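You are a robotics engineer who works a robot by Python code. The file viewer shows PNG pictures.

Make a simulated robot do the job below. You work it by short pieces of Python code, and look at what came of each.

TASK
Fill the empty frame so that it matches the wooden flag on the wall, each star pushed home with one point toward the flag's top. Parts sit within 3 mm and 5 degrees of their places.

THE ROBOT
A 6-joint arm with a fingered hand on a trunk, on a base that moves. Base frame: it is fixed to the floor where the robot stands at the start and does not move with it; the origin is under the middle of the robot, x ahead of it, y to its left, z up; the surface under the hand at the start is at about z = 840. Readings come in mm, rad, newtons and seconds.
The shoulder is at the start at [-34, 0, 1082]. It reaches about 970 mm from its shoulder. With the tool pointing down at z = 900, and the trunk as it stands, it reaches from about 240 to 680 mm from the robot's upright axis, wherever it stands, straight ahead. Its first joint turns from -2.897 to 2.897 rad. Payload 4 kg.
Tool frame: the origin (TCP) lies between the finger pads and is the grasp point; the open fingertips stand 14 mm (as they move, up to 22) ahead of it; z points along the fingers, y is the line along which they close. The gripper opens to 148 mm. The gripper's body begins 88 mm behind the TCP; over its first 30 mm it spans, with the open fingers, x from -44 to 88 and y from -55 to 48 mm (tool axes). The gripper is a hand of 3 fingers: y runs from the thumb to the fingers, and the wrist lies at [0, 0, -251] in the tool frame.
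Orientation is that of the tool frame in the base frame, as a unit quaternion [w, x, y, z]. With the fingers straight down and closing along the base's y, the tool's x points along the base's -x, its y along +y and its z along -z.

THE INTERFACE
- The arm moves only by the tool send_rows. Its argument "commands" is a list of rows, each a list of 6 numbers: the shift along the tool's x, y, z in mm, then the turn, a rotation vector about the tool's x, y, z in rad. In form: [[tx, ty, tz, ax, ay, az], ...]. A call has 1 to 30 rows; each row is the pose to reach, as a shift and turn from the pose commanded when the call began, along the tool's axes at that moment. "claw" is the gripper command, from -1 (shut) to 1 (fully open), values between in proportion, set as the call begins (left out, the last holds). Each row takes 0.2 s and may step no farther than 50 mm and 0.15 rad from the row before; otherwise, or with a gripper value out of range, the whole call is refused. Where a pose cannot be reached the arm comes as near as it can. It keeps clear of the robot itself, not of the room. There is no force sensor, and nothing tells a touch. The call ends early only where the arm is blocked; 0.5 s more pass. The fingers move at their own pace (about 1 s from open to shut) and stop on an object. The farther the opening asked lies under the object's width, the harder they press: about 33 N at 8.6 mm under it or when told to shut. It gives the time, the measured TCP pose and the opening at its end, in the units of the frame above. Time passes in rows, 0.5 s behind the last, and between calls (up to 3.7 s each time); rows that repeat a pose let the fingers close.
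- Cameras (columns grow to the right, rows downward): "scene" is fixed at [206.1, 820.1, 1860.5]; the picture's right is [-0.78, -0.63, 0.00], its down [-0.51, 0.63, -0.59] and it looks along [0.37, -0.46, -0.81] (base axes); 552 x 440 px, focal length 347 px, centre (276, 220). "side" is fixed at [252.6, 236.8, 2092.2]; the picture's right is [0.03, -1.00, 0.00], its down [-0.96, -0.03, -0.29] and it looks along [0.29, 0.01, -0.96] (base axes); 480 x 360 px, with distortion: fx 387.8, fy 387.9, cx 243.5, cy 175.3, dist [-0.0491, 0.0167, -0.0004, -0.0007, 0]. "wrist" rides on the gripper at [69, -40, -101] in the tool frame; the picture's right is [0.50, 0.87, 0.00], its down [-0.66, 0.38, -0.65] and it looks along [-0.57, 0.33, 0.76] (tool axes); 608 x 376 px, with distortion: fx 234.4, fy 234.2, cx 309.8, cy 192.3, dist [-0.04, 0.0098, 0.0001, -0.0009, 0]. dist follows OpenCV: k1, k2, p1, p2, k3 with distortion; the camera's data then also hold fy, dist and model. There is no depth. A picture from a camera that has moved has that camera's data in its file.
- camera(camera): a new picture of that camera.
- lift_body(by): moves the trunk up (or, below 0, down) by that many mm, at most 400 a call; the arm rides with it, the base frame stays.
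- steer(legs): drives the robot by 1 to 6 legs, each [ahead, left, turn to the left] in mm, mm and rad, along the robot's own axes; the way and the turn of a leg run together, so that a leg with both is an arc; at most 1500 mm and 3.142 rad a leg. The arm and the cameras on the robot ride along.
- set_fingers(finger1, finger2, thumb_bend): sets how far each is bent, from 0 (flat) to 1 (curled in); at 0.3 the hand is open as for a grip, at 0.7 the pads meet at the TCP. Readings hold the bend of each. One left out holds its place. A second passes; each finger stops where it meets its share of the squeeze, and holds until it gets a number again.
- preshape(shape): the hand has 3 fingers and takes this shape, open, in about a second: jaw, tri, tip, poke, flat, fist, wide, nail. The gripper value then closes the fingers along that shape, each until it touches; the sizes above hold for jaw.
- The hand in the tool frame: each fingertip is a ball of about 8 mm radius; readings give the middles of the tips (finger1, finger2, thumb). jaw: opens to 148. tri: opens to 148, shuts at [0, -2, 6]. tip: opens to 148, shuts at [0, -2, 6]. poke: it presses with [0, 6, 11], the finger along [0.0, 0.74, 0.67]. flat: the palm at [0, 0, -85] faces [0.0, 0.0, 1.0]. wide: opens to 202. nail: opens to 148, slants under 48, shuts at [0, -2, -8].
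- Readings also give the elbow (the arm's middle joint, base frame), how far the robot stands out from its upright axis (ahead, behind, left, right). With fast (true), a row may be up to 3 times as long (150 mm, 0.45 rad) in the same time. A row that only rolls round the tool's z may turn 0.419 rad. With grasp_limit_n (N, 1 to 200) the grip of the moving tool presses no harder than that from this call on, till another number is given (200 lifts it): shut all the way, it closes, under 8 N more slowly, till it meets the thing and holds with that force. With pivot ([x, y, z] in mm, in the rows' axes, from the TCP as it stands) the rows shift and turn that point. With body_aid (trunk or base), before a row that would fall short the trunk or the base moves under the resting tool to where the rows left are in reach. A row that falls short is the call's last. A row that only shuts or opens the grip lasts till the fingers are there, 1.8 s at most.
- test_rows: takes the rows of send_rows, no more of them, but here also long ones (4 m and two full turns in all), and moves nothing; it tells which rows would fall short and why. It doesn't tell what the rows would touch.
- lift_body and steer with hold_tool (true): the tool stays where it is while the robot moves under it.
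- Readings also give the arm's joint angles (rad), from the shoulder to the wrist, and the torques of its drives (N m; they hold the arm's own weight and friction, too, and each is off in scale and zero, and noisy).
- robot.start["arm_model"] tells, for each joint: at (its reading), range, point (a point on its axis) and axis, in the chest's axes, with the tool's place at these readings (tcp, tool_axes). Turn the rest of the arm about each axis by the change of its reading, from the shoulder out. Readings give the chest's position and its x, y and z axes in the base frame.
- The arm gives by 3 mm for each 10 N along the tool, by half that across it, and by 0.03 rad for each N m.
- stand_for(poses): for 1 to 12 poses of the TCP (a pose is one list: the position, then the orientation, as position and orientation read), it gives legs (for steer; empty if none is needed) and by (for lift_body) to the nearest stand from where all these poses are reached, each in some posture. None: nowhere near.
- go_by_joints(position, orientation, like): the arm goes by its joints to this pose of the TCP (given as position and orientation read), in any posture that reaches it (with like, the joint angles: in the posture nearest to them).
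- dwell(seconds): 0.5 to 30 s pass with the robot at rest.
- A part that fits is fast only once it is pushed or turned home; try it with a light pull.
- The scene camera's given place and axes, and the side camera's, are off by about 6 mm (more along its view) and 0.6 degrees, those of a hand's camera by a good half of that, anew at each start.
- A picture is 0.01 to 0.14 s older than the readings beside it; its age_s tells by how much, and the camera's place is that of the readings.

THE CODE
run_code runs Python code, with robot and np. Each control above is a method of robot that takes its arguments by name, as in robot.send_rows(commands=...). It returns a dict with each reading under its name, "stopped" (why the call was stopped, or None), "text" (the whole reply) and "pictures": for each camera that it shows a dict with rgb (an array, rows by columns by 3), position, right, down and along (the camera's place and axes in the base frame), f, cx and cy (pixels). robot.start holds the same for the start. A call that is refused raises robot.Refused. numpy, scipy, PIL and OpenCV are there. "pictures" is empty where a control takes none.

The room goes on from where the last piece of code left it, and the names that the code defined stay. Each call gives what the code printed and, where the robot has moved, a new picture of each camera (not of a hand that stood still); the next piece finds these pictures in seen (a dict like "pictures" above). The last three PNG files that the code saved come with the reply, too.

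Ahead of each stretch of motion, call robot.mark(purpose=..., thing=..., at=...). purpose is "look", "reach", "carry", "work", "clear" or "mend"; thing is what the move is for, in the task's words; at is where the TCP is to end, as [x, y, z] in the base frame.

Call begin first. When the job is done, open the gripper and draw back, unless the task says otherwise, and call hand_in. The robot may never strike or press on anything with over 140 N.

Request:
begin()

```text
The code runs in /workdir/runs/start0.
time: 0.0
position: [378.9, -117.7, 1103.8]
orientation: [0.0, 0.0, 1.0, -0.001]
gripper_width: 147.8
shape: jaw
bend: [0.3, 0.3, 0.3]
fingertips: [[70.9, 40.3, 5.5], [-71.5, 40.9, 5.7], [-0.5, -82.2, 6.0]]
joint angles: [0.316, -0.009, 0.0, 1.798, 0.054, 1.196, -1.902]
joint torques: [0.95, -11.17, 0.61, -7.44, 0.01, -0.13, 0.17]
elbow: [58.8, -12.1, 1444.5]
trunk travel left (down, up): [-234.0, 83.0]
robot x, y, heading: [-1.8, 3.2, 0.001]
stands out: [461.0, 299.0, 331.0, 260.0]
chest position: [-62.9, 0.1, 1085.5]
chest axes: [[0.9865, 0.0, -0.164], [0.0, 1.0, 0.0], [0.164, 0.0, 0.9865]]
at 0 s; pictures: scene, wrist, side
```

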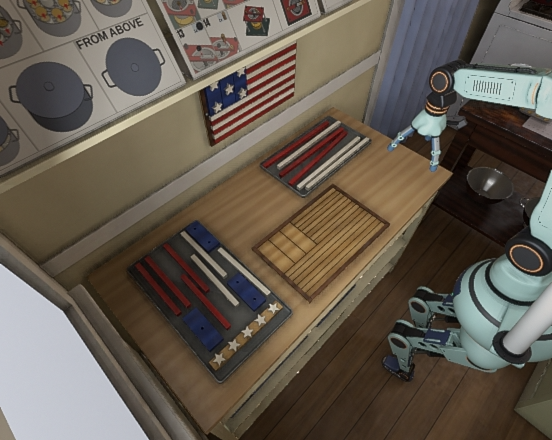

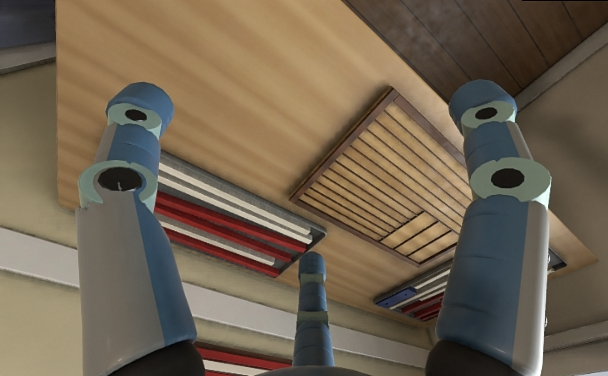

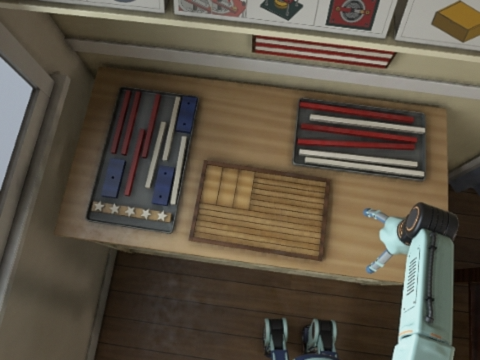

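```python
import cv2, json
from PIL import Image
print(robot.start.keys())
for k,v in robot.start.items():
    if k not in('pictures','text'): print(k,v)
P=robot.start['pictures']
for k,v in P.items():
    print(k,{a:b for a,b in v.items() if a!='rgb'})
def crop(img,x0,y0,x1,y1,s,name):
    c=cv2.resize(img[y0:y1,x0:x1],None,fx=s,fy=s,interpolation=cv2.INTER_CUBIC)
    Image.fromarray(c).save(name)
crop(P['scene']['rgb'],190,30,310,155,8,'a.png')
crop(P['side']['rgb'],70,70,220,250,6,'b.png')
crop(P['side']['rgb'],180,80,440,270,5,'c.png')
```

```text
dict_keys(['stopped', 'text', 'time', 'position', 'orientation', 'gripper_width', 'shape', 'bend', 'fingertips', 'joint angles', 'joint torques', 'elbow', 'trunk travel left (down, up)', 'robot x, y, heading', 'stands out', 'chest position', 'chest axes', 'pictures', 'arm_model'])
stopped None
time 0.0
position [378.9, -117.7, 1103.8]
orientation [0.0, 0.0, 1.0, -0.001]
gripper_width 147.8
shape jaw
bend [0.3, 0.3, 0.3]
fingertips [[70.9, 40.3, 5.5], [-71.5, 40.9, 5.7], [-0.5, -82.2, 6.0]]
joint angles [0.316, -0.009, 0.0, 1.798, 0.054, 1.196, -1.902]
joint torques [0.95, -11.17, 0.61, -7.44, 0.01, -0.13, 0.17]
elbow [58.8, -12.1, 1444.5]
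trunk travel left (down, up) [-234.0, 83.0]
robot x, y, heading [-1.8, 3.2, 0.001]
stands out [461.0, 299.0, 331.0, 260.0]
chest position [-62.9, 0.1, 1085.5]
chest axes [[0.9865, 0.0, -0.164], [0.0, 1.0, 0.0], [0.164, 0.0, 0.9865]]
arm_model {'at': [0.31503, -0.00925, 0.0, 1.79804, 0.05463, 1.19625, -1.90189], 'range': [[-2.86234, 2.86234], [-1.46608, 2.05949], [0.0, 0.0], [0.03491, 2.56563], [-2.86234, 2.86234], [-2.00713, 2.00713], [-3.00197, 3.00197]], 'point': [[30.0, 0.0, -167.5], [30.0, 0.0, 0.0], [29.0, 0.3, 112.3], [62.9, -10.7, 374.7], [173.3, -46.7, 387.9], [391.5, -117.8, 337.1], [403.0, -117.8, 268.1]], 'axis': [[0.0, 0.0, -1.0], [0.3099, 0.9508, 0.0], [0.0, 0.0, 0.0], [0.3099, 0.9508, 0.0], [0.9283, -0.3026, -0.2163], [0.3207, 0.9457, 0.0534], [0.1643, 0.0, -0.9864]], 'slides': [False, False, False, False, False, False, False], 'tcp': [432.7, -117.8, 89.8], 'tool_axes': [[-0.9864, 0.0, -0.1643], [0.0, 1.0, 0.0], [0.1643, 0.0, -0.9864]]}
scene {'position': array([ 206.1,  820.1, 1860.5]), 'right': array([-0.7796, -0.6263,  0.    ]), 'down': array([-0.5066,  0.6305, -0.5881]), 'along': array([ 0.3684, -0.4585, -0.8088]), 'f': 346.7, 'cx': 276.0, 'cy': 220.0, 'age_s': 0.103}
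wrist {'position': array([ 310.8, -157.8, 1205. ]), 'right': array([-0.5005,  0.8657,  0.0009]), 'down': array([0.6559, 0.3784, 0.6531]), 'along': array([ 0.5651,  0.3275, -0.7573]), 'f': 234.4, 'cx': 309.8, 'cy': 192.3, 'fy': 234.2, 'dist': array([-0.04  ,  0.0098,  0.0001, -0.0009,  0.    ]), 'model': 'radial', 'age_s': 0.023}
side {'position': array([ 252.6,  236.8, 2092.2]), 'right': array([ 0.0326, -0.9995,  0.    ]), 'down': array([-0.9578, -0.0313, -0.2857]), 'along': array([ 0.2855,  0.0093, -0.9583]), 'f': 387.8, 'cx': 243.5, 'cy': 175.3, 'fy': 387.9, 'dist': array([-0.0491,  0.0167, -0.0004, -0.0007,  0.    ]), 'model': 'radial', 'age_s': 0.039}
at 0 s; pictures: a.png, b.png, c.png
```

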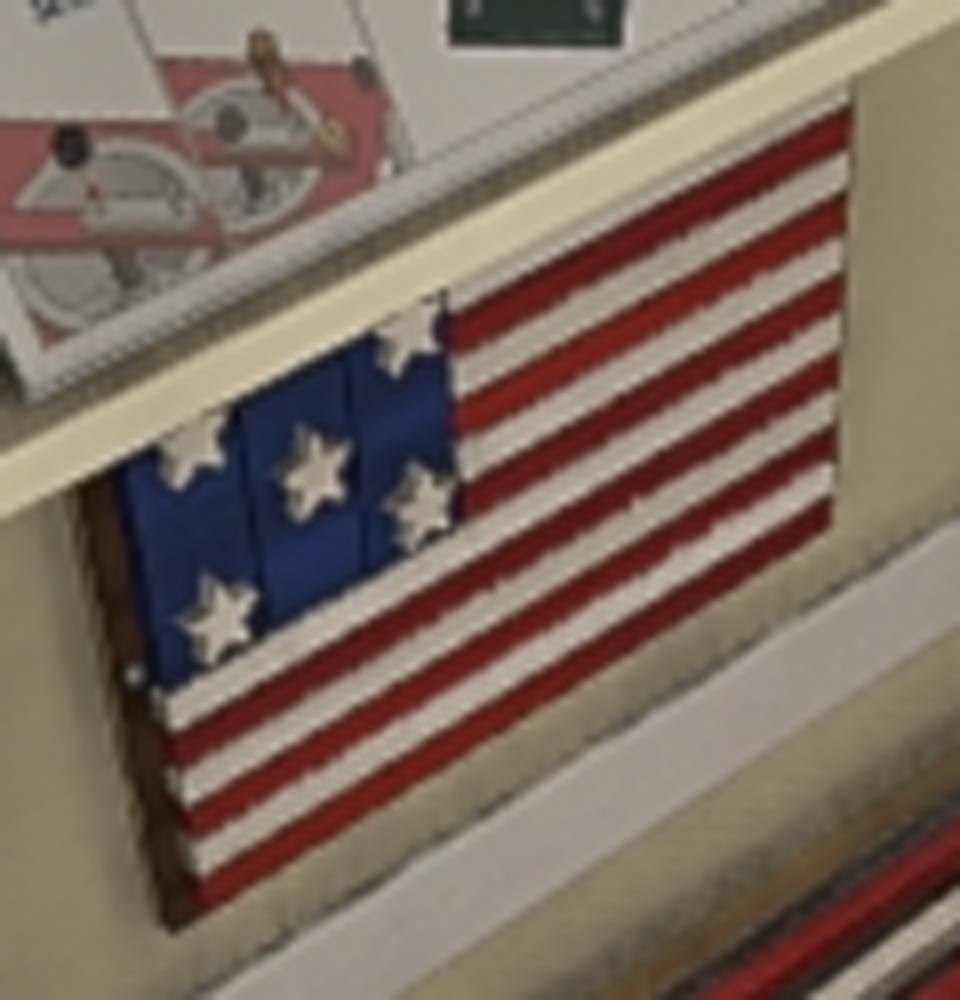

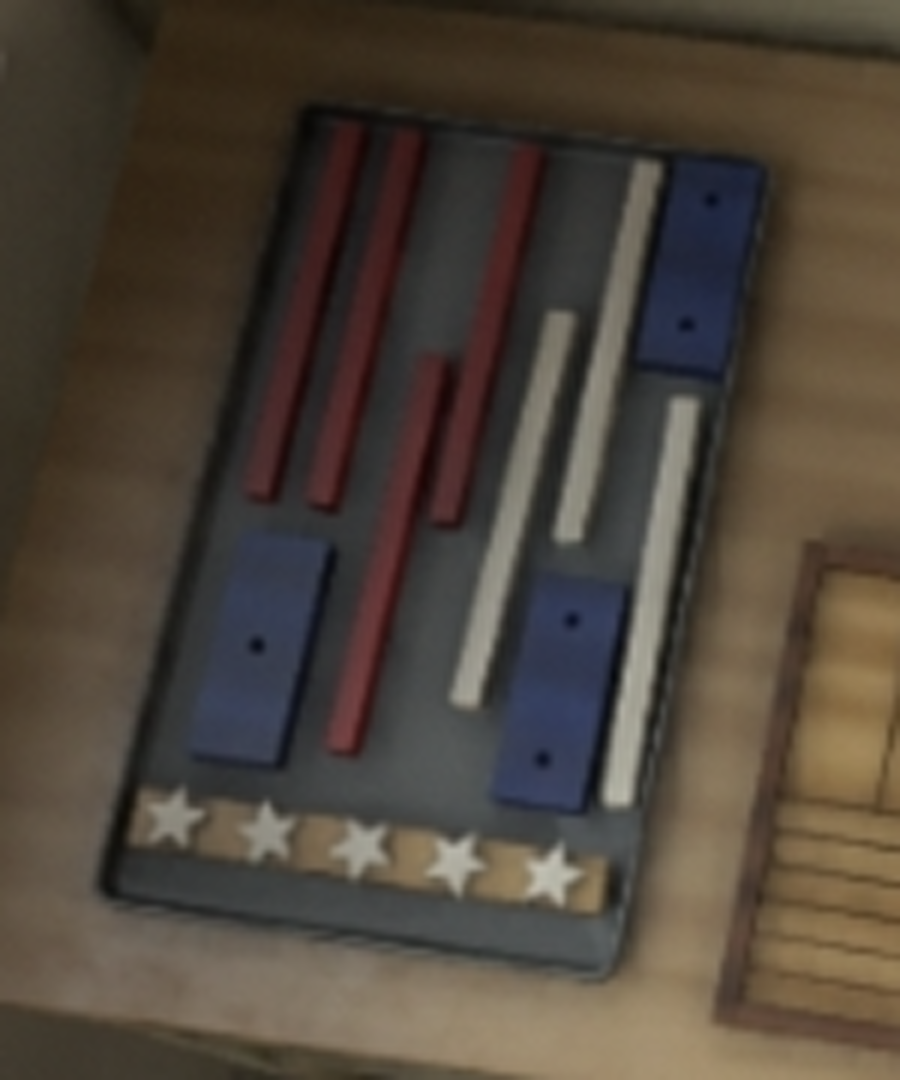

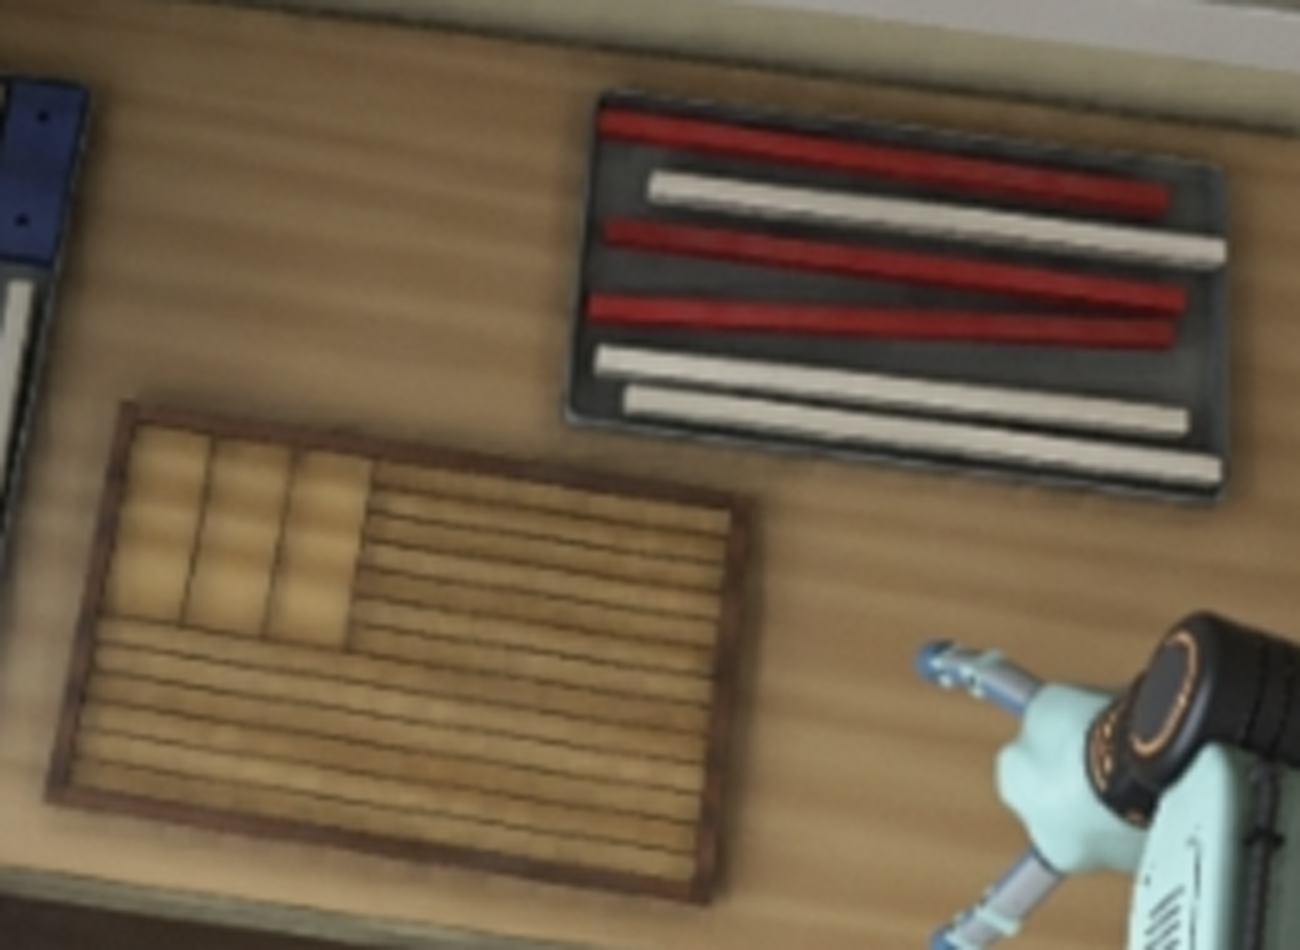

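```python
from scipy.spatial.transform import Rotation as Rot
def cam_avg(name,n=8):
    acc=None
    for i in range(n):
        r=robot.camera(camera=name); c=r['pictures'][name]
        acc=c['rgb'].astype(float) if acc is None else acc+c['rgb']
    c=dict(c); c['rgb']=(acc/n); return c
def camR(c): return np.array([c['right'],c['down'],c['along']],float)
def proj(c,X):
    X=np.asarray(X,float); sh=X.shape[:-1]
    q=(X.reshape(-1,3)-c['position'])@camR(c).T
    x=q[:,0]/q[:,2]; y=q[:,1]/q[:,2]
    d=c.get('dist')
    if d is not None:
        r2=x*x+y*y; k=1+d[0]*r2+d[1]*r2**2+d[4]*r2**3
        x,y=x*k+2*d[2]*x*y+d[3]*(r2+2*x*x), y*k+d[2]*(r2+2*y*y)+2*d[3]*x*y
    return np.stack([c['f']*x+c['cx'],c.get('fy',c['f'])*y+c['cy']],-1).reshape(sh+(2,))
def ray(c,uv):
    uv=np.asarray(uv,float).reshape(-1,2)
    K=np.array([[c['f'],0,c['cx']],[0,c.get('fy',c['f']),c['cy']],[0,0,1]])
    d=c.get('dist'); d=np.zeros(5) if d is None else np.array(d,float)
    n=cv2.undistortPointsIter(uv.reshape(-1,1,2),K,d,None,None,(3,100,1e-10)).reshape(-1,2)
    v=np.c_[n,np.ones(len(n))]@np.linalg.inv(camR(c).T)
    return v/np.linalg.norm(v,axis=1,keepdims=True)
def onz(c,uv,z):
    v=ray(c,uv); t=(z-c['position'][2])/v[:,2]
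    return c['position']+v*t[:,None]
def tri(cs,uvs):
    A=np.zeros((3,3));b=np.zeros(3)
    for c,uv in zip(cs,uvs):
        v=ray(c,uv)[0]; M=np.eye(3)-np.outer(v,v); A+=M; b+=M@c['position']
    X=np.linalg.solve(A,b); return X,[np.round(proj(c,X)-uv,2) for c,uv in zip(cs,uvs)]
def top(c,x0,x1,y0,y1,z,s,grid=50,name=None,gain=1.0):
    # image: up=+x, right=-y
    H=int((x1-x0)*s);W=int((y1-y0)*s)
    xs=x1-(np.arange(H)+.5)/s; ys=y1-(np.arange(W)+.5)/s
    X=np.stack(np.broadcast_arrays(xs[:,None],ys[None,:],z),-1)
    uv=proj(c,X).astype(np.float32)
    im=cv2.remap(np.asarray(c['rgb'],np.float32),uv[...,0],uv[...,1],cv2.INTER_CUBIC)
    im=np.ascontiguousarray(np.clip(im*gain,0,255).astype(np.uint8))
    if grid:
        for x in np.arange(np.ceil(x0/grid)*grid,x1,grid):
            r=int((x1-x)*s); cv2.line(im,(0,r),(12,r),(0,255,0),1); cv2.putText(im,str(int(x)),(14,r+4),0,0.4,(0,255,0),1)
            for y in np.arange(np.ceil(y0/grid)*grid,y1,grid):
                cv2.drawMarker(im,(int((y1-y)*s),r),(0,255,0),0,5,1)
        for y in np.arange(np.ceil(y0/grid)*grid,y1,grid):
            q=int((y1-y)*s); cv2.putText(im,str(int(y)),(q-12,12),0,0.4,(0,255,0),1)
    if name: Image.fromarray(im).save(name)
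    return im
S0=cam_avg('side',12); C0=cam_avg('scene',12); W0=cam_avg('wrist',6)
top(S0,300,950,-200,800,850,1.4,name='a.png',gain=1.3)
top(C0,300,950,-200,800,850,1.4,name='b.png',gain=1.3)
top(W0,300,950,-200,800,850,1.4,name='c.png',gain=1.3)
print(robot.camera(camera='side')['text'])
```

```text
taken
at 0 s; pictures: a.png, b.png, c.png
```

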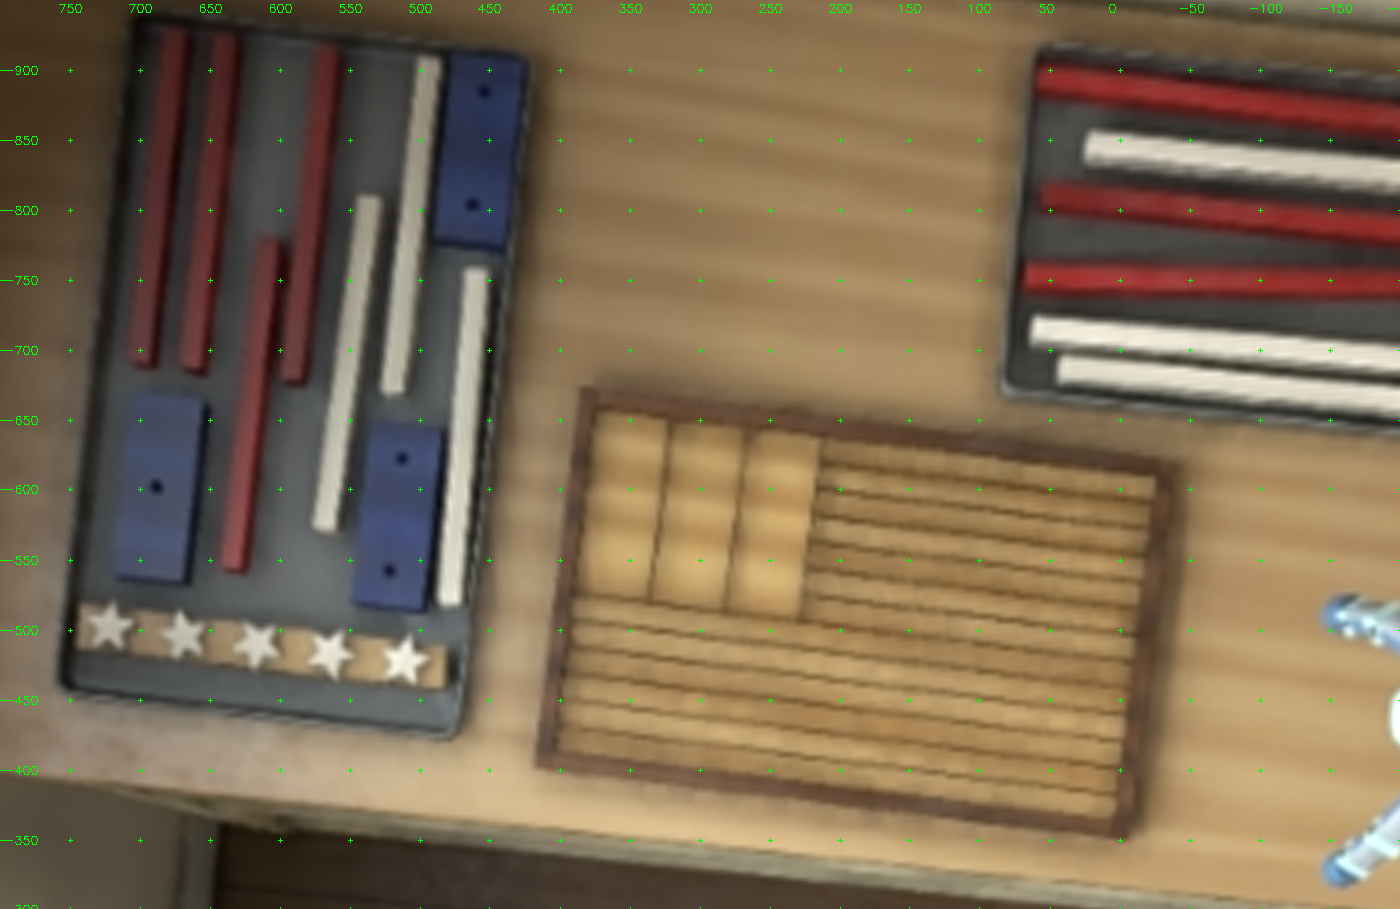

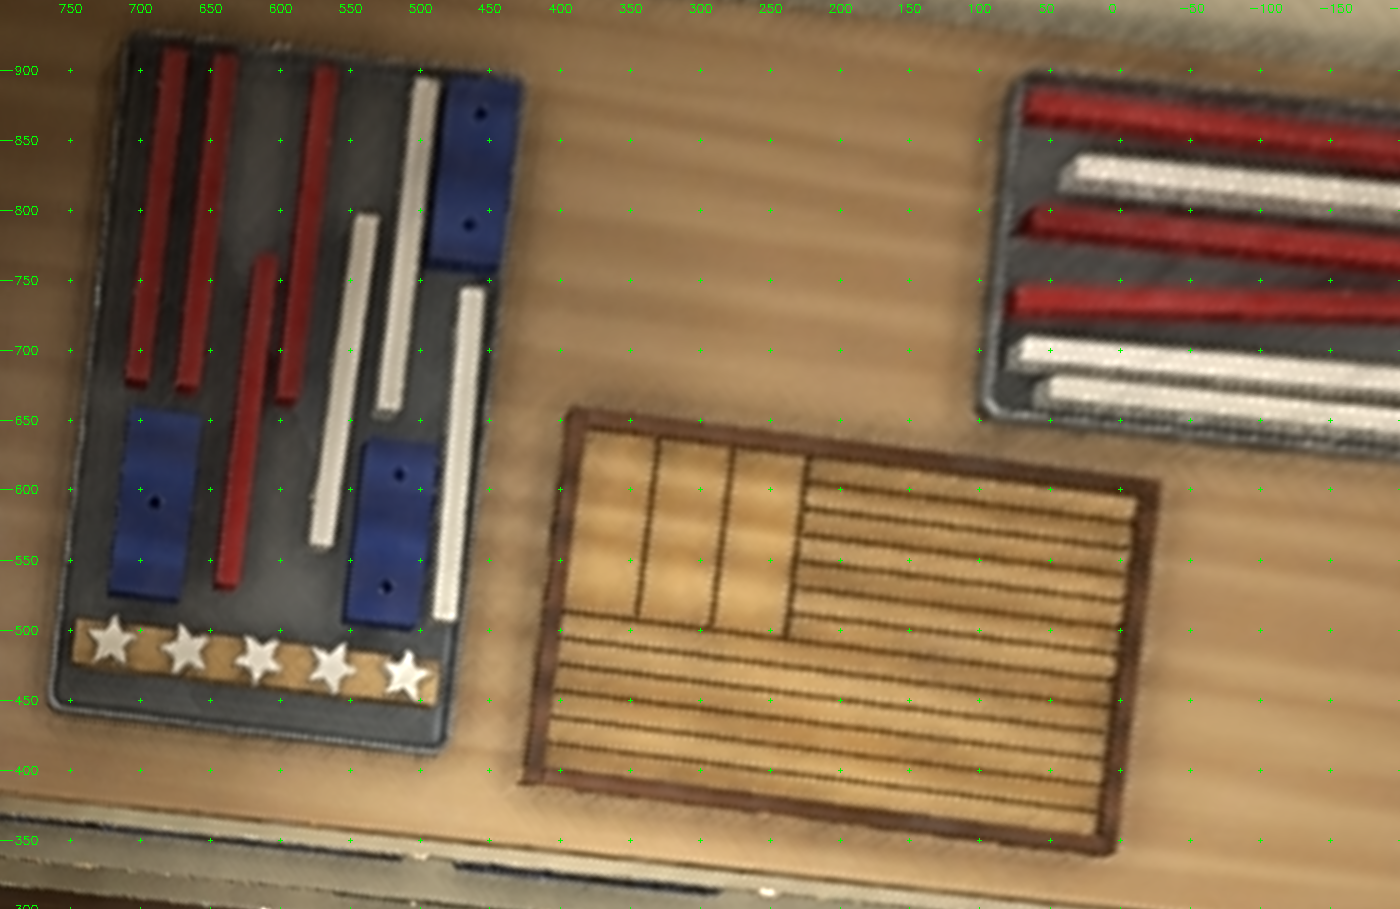

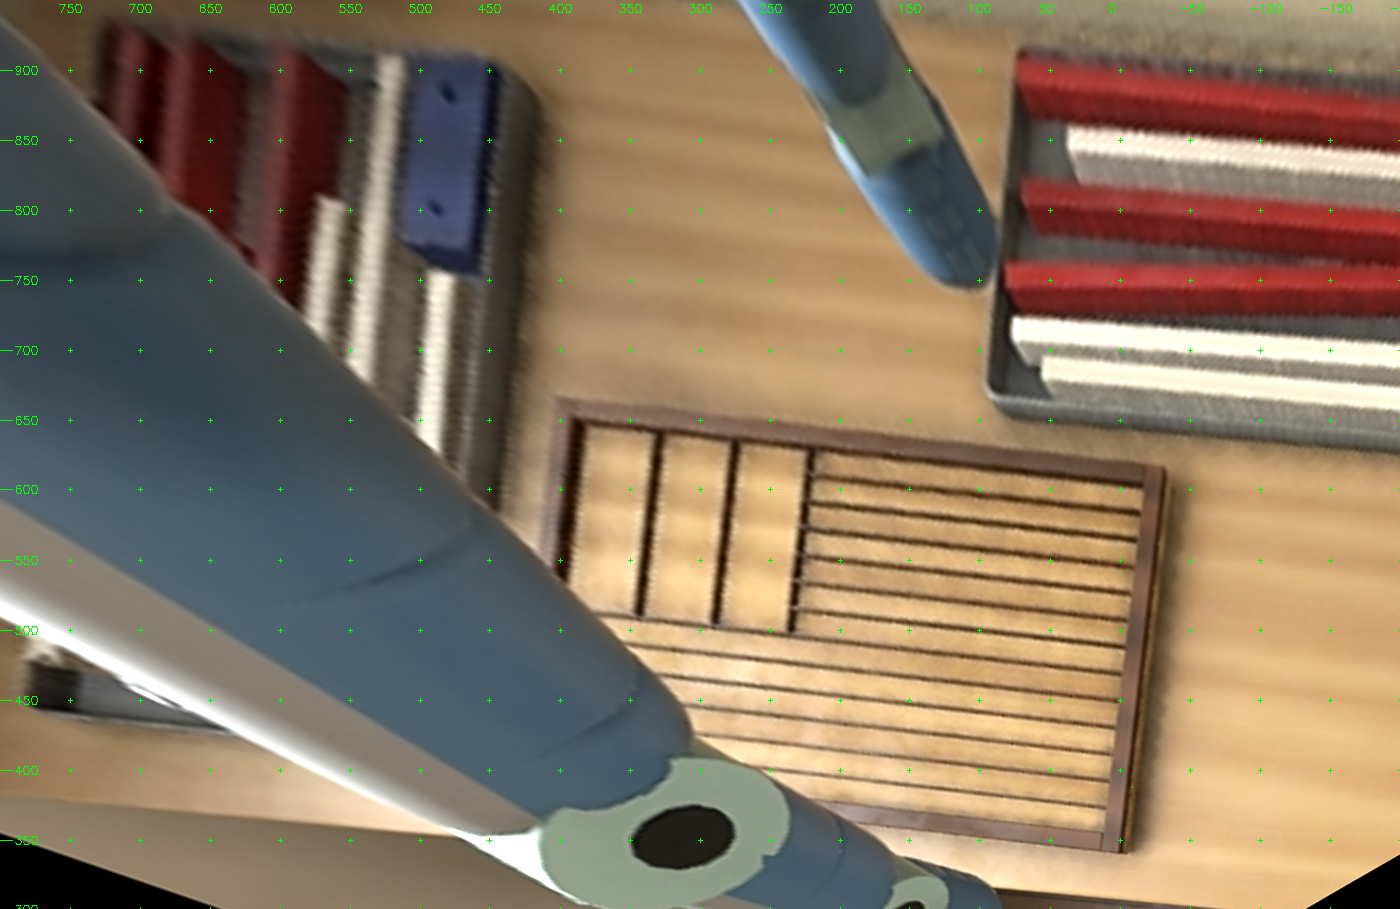

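```python
def crop(img,x0,y0,x1,y1,s,name,gain=1.0):
    c=cv2.resize(np.asarray(img,np.float32)[y0:y1,x0:x1],None,fx=s,fy=s,interpolation=cv2.INTER_CUBIC)
    c=np.ascontiguousarray(np.clip(c*gain,0,255).astype(np.uint8))
    st=10 if s>=6 else 20
    for u in range((x0//st+1)*st,x1,st):
        q=int((u-x0+.5)*s); cv2.line(c,(q,0),(q,6),(0,255,0),1); cv2.putText(c,str(u),(q-12,18),0,0.38,(0,255,0),1)
    for v in range((y0//st+1)*st,y1,st):
        q=int((v-y0+.5)*s); cv2.line(c,(0,q),(6,q),(0,255,0),1); cv2.putText(c,str(v),(8,q+4),0,0.38,(0,255,0),1)
    Image.fromarray(c).save(name)
crop(W0['rgb'],280,75,480,325,5,'a.png',1.3)
crop(C0['rgb'],120,210,310,390,7,'b.png',1.4)
crop(C0['rgb'],245,105,400,310,6,'c.png',1.4)
```

```text
at 0 s; pictures: a.png, b.png, c.png
```

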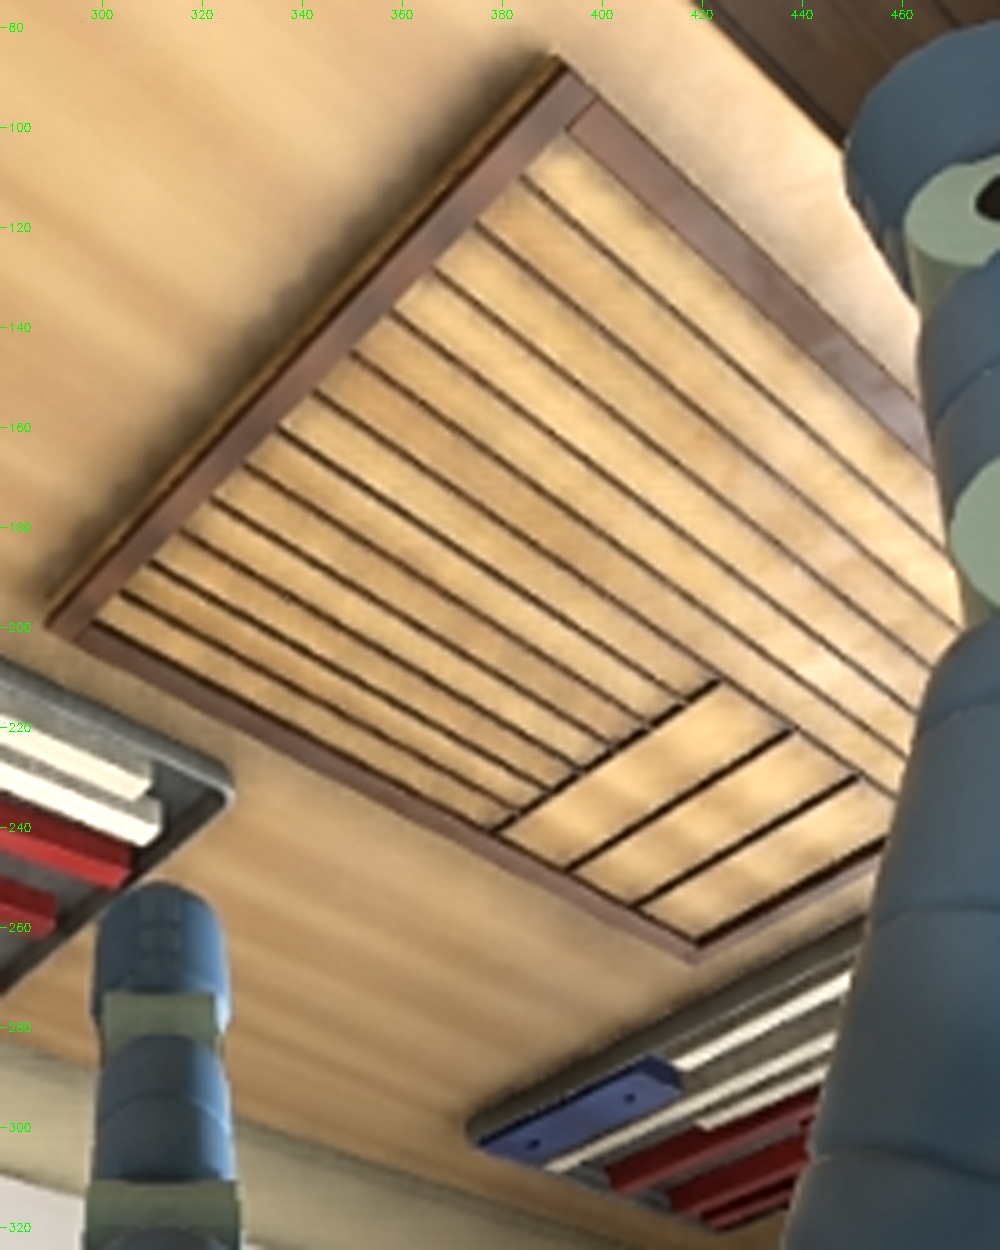

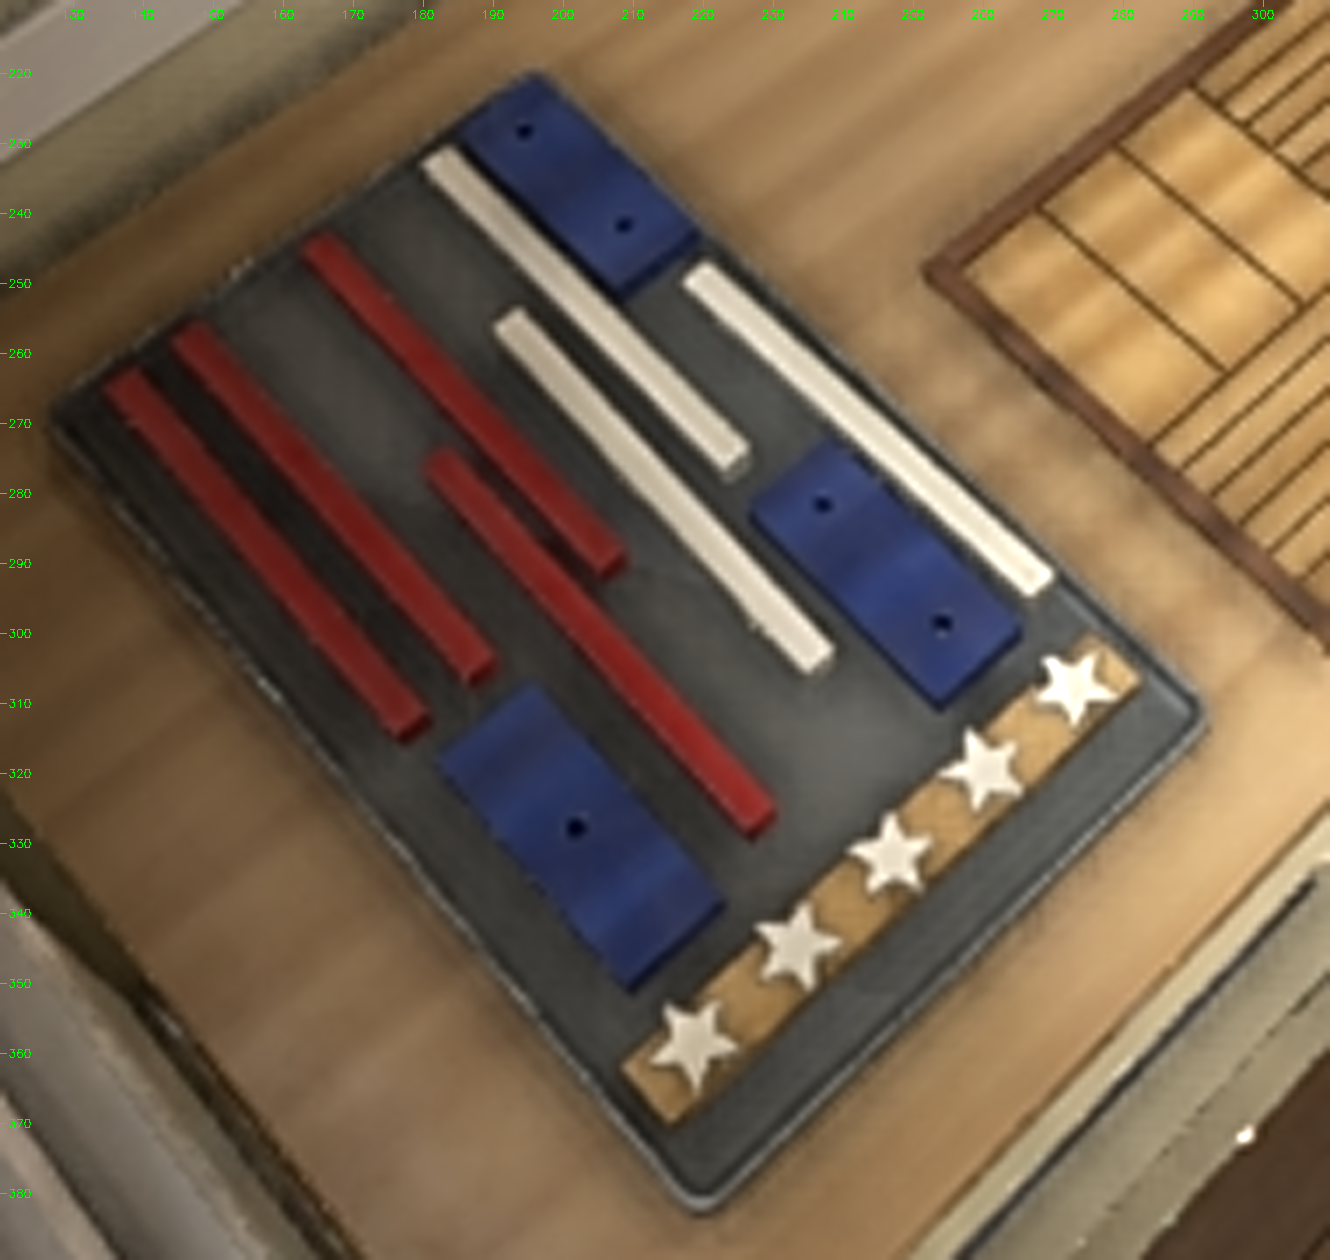

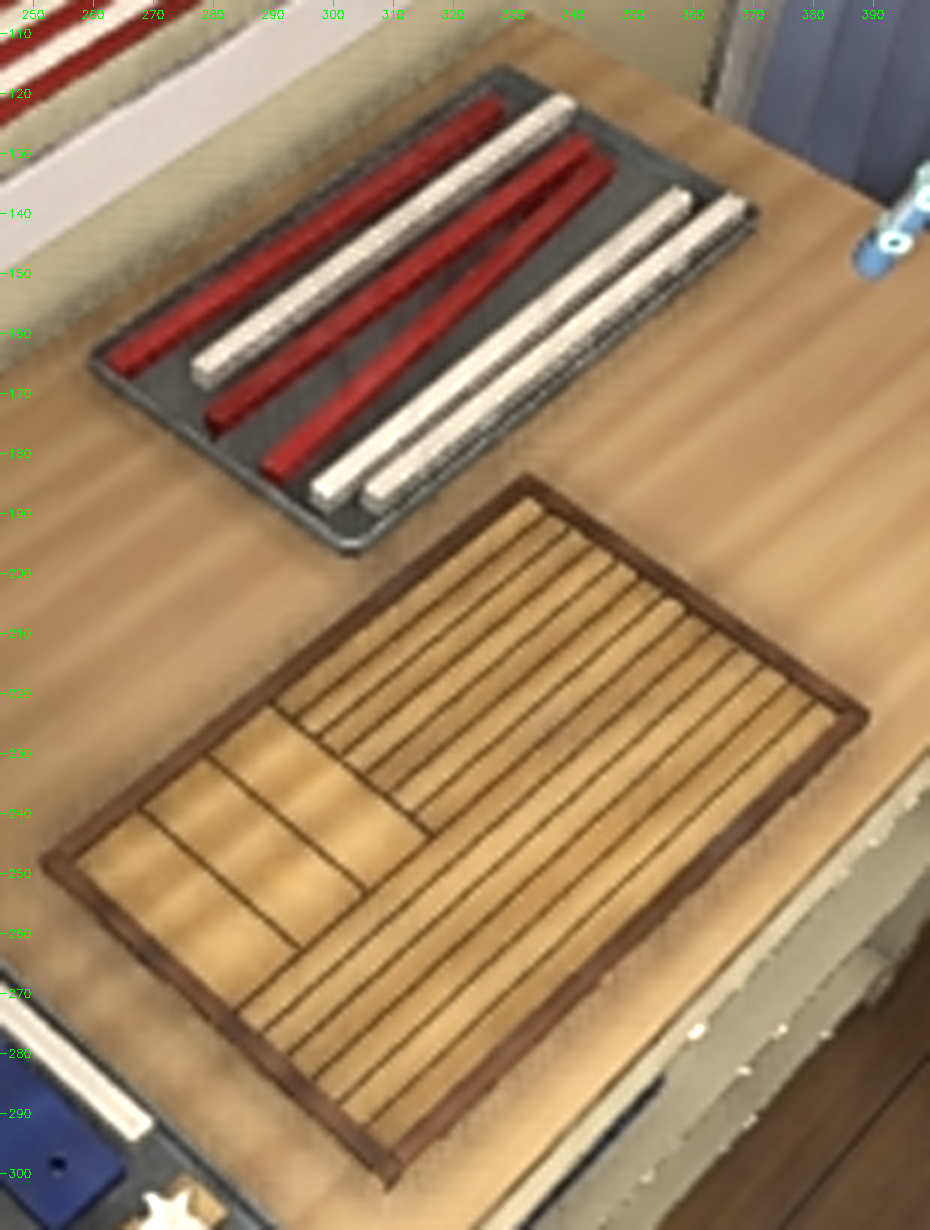

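```python
crop(C0['rgb'],200,150,552,440,4,'a.png',1.8)
crop(S0['rgb'],40,200,480,360,3,'b.png',1.8)
top(S0,600,1000,-450,150,858,2.2,name='c.png',gain=1.3)
def Rdown(yaw):
    # tool z down; yaw=0: tool x=-X, y=+Y
    return Rot.from_euler('z',yaw).as_matrix()@np.diag([-1.,1,-1])
def quat(R):
    q=Rot.from_matrix(R).as_quat(); return [q[3],q[0],q[1],q[2]]
def pose(p,yaw): return [float(a) for a in list(p)+quat(Rdown(yaw))]
d=np.radians
for nm,ps in dict(
  right=[pose([860,-150,865],d(84)),pose([385,200,865],d(84)),pose([860,-150,930],d(84))],
  right2=[pose([860,-150,865],d(-96)),pose([385,200,865],d(-96))],
  left=[pose([800,690,865],d(-6)),pose([835,455,865],d(-6)),pose([600,100,865],d(84)),pose([490,110,865],d(84)),pose([480,510,865],d(0))],
  all=[pose([800,690,865],d(-6)),pose([860,-150,865],d(84))]).items():
    try:
        r=robot.stand_for(poses=ps); print(nm,r['text'] if r else r)
    except Exception as e: print(nm,e)
```

```text
right legs: None
by: None
right2 legs: None
by: None
left legs: None
by: None
all legs: None
by: None
at 0 s; pictures: scene, wrist, side, a.png, b.png, c.png
```

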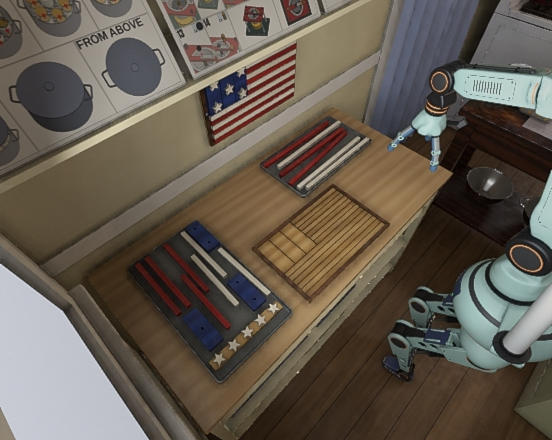

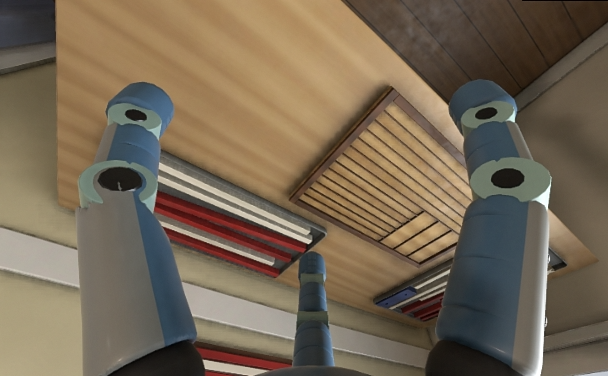

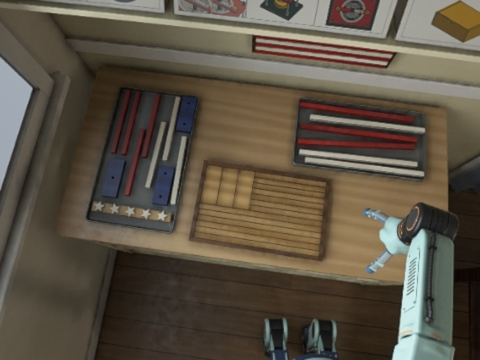

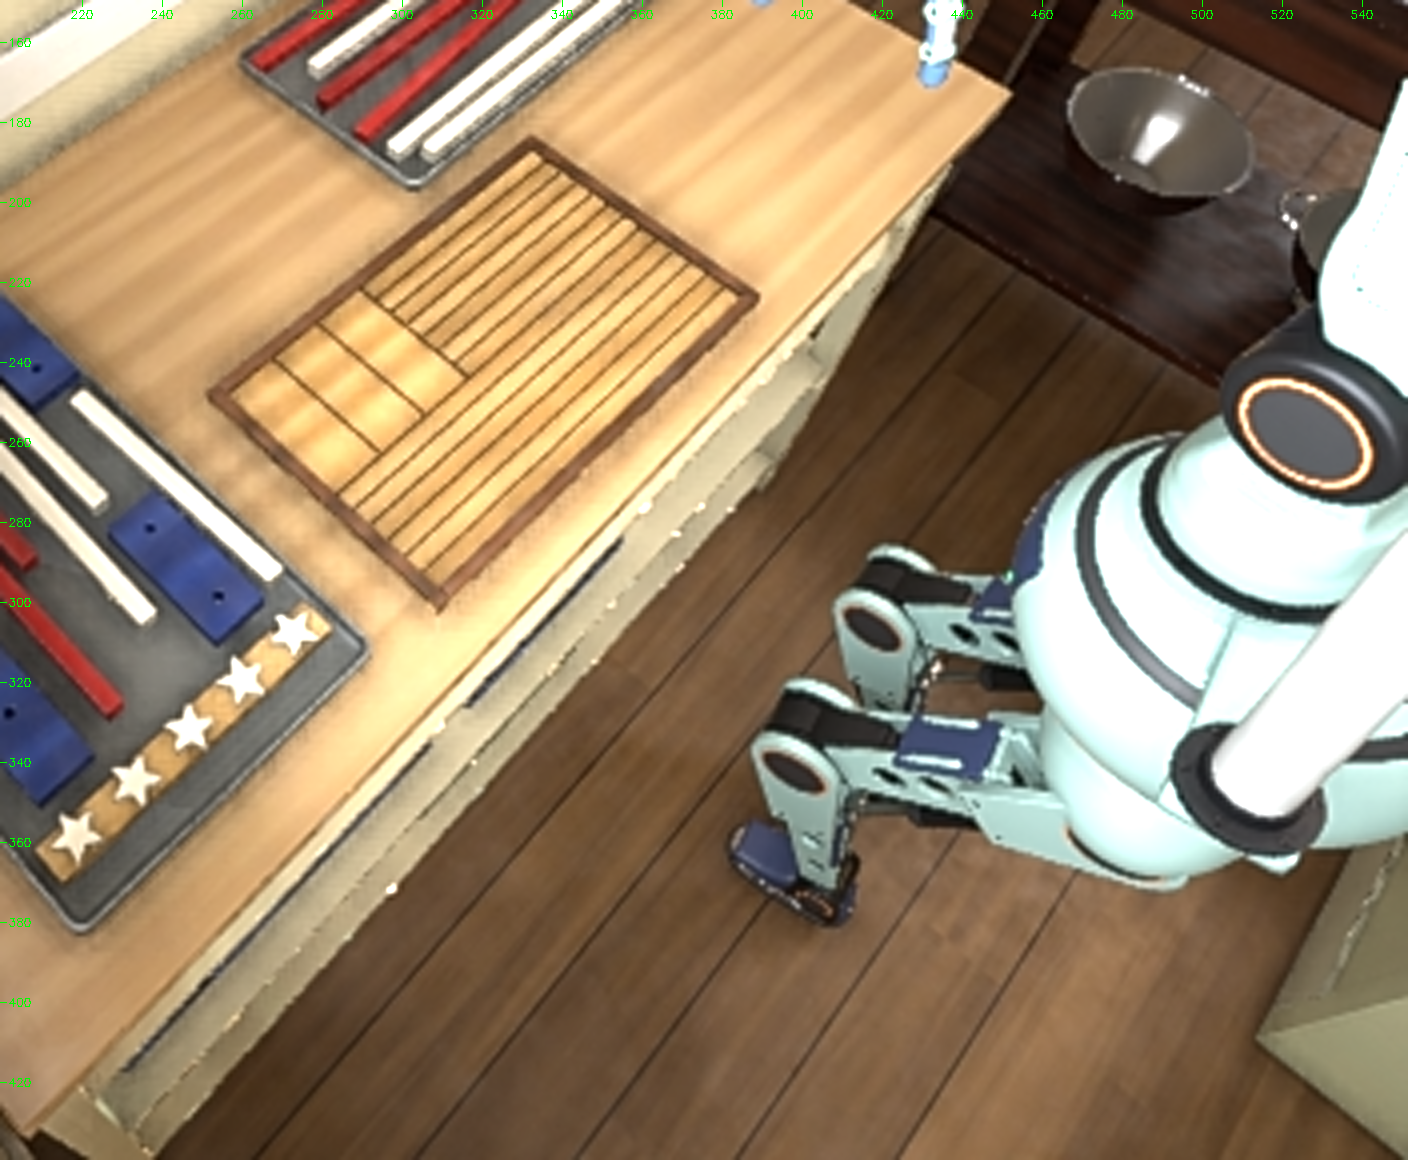

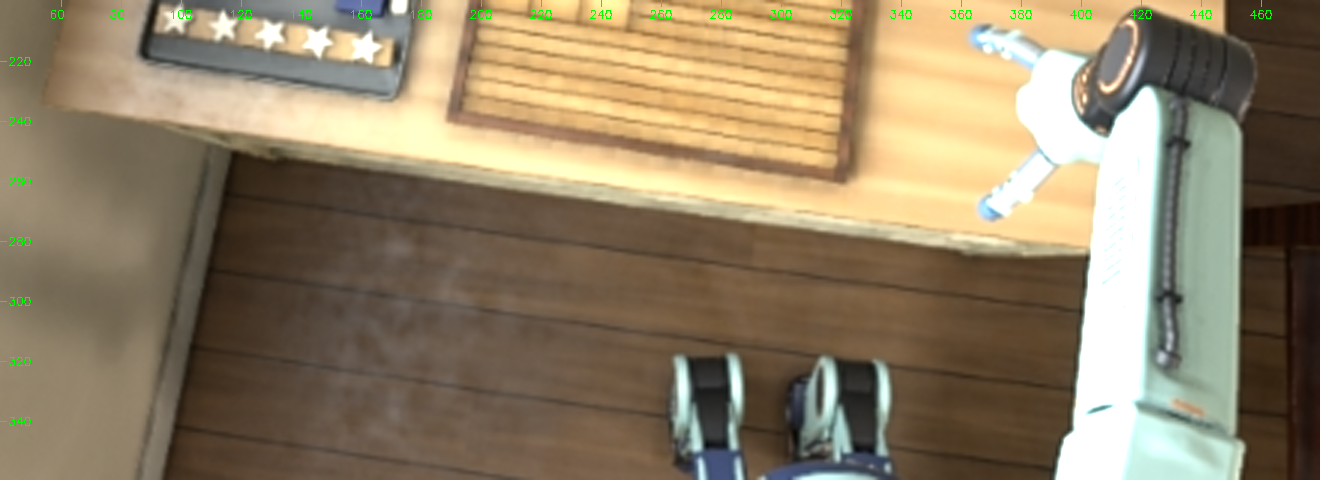

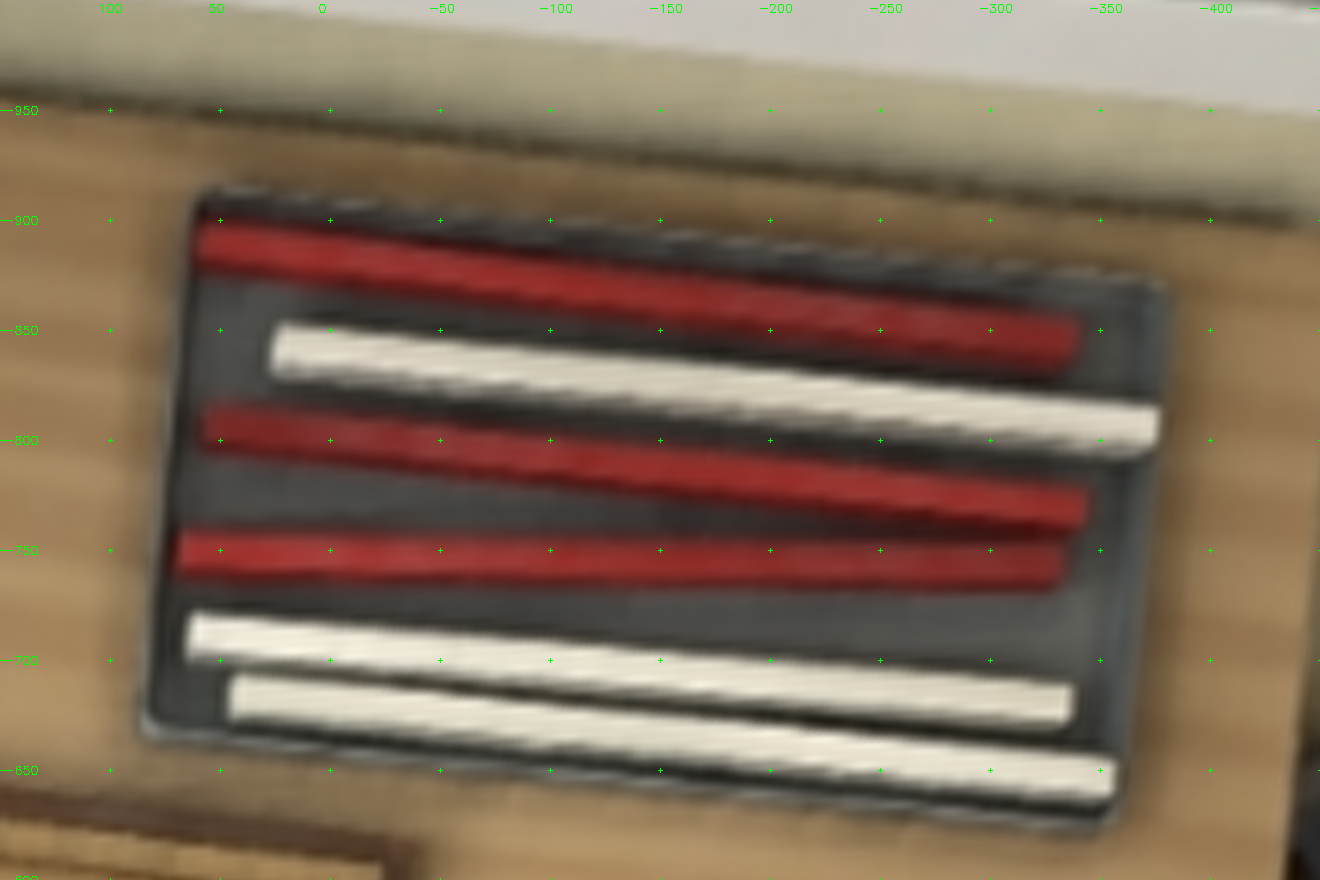

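```python
print(tri([S0,C0],[(275,318),(394,327)]))
for p in ([860,-150,865],[780,-150,865],[660,-150,865],[385,200,865],[600,100,865],[800,690,865],[835,455,865],[480,510,865]):
    for yaw in (84,-96,-6,174):
        r=robot.stand_for(poses=[pose(p,d(yaw))]); print(p,yaw,r['legs'],r['by'])
```

```text
(array([134.90547593,  99.97256265, 364.5867083 ]), [array([0.03, 2.34]), array([-2.  , -1.24])])
[860, -150, 865] 84 None None
[860, -150, 865] -96 None None
[860, -150, 865] -6 None None
[860, -150, 865] 174 None None
[780, -150, 865] 84 None None
[780, -150, 865] -96 None None
[780, -150, 865] -6 None None
[780, -150, 865] 174 None None
[660, -150, 865] 84 [[0.0, 0.0, 1.571]] 0.0
[660, -150, 865] -96 [[0.0, -75.0, 0.0], [0.0, 0.0, 1.047]] 0.0
[660, -150, 865] -6 [[0.0, -75.0, 0.0], [0.0, 0.0, 1.047]] 0.0
[660, -150, 865] 174 [[0.0, -75.0, 0.0], [0.0, 0.0, 1.047]] 0.0
[385, 200, 865] 84 [] 0.0
[385, 200, 865] -96 [] 0.0
[385, 200, 865] -6 [] 0.0
[385, 200, 865] 174 [] 0.0
[600, 100, 865] 84 [[75.0, 300.0, 0.0]] 0.0
[600, 100, 865] -96 [[75.0, 300.0, 0.0]] 0.0
[600, 100, 865] -6 [[75.0, 300.0, 0.0]] 0.0
[600, 100, 865] 174 [[75.0, 300.0, 0.0]] 0.0
[800, 690, 865] 84 None None
[800, 690, 865] -96 None None
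[800, 690, 865] -6 None None
[800, 690, 865] 174 None None
[835, 455, 865] 84 None None
[835, 455, 865] -96 None None
[835, 455, 865] -6 None None
[835, 455, 865] 174 None None
[480, 510, 865] 84 [[0.0, 300.0, 0.0]] 0.0
[480, 510, 865] -96 [[0.0, 300.0, 0.0]] 0.0
[480, 510, 865] -6 [[0.0, 300.0, 0.0]] 0.0
[480, 510, 865] 174 [[0.0, 300.0, 0.0]] 0.0
at 0 s; pictures: scene, wrist, side
```

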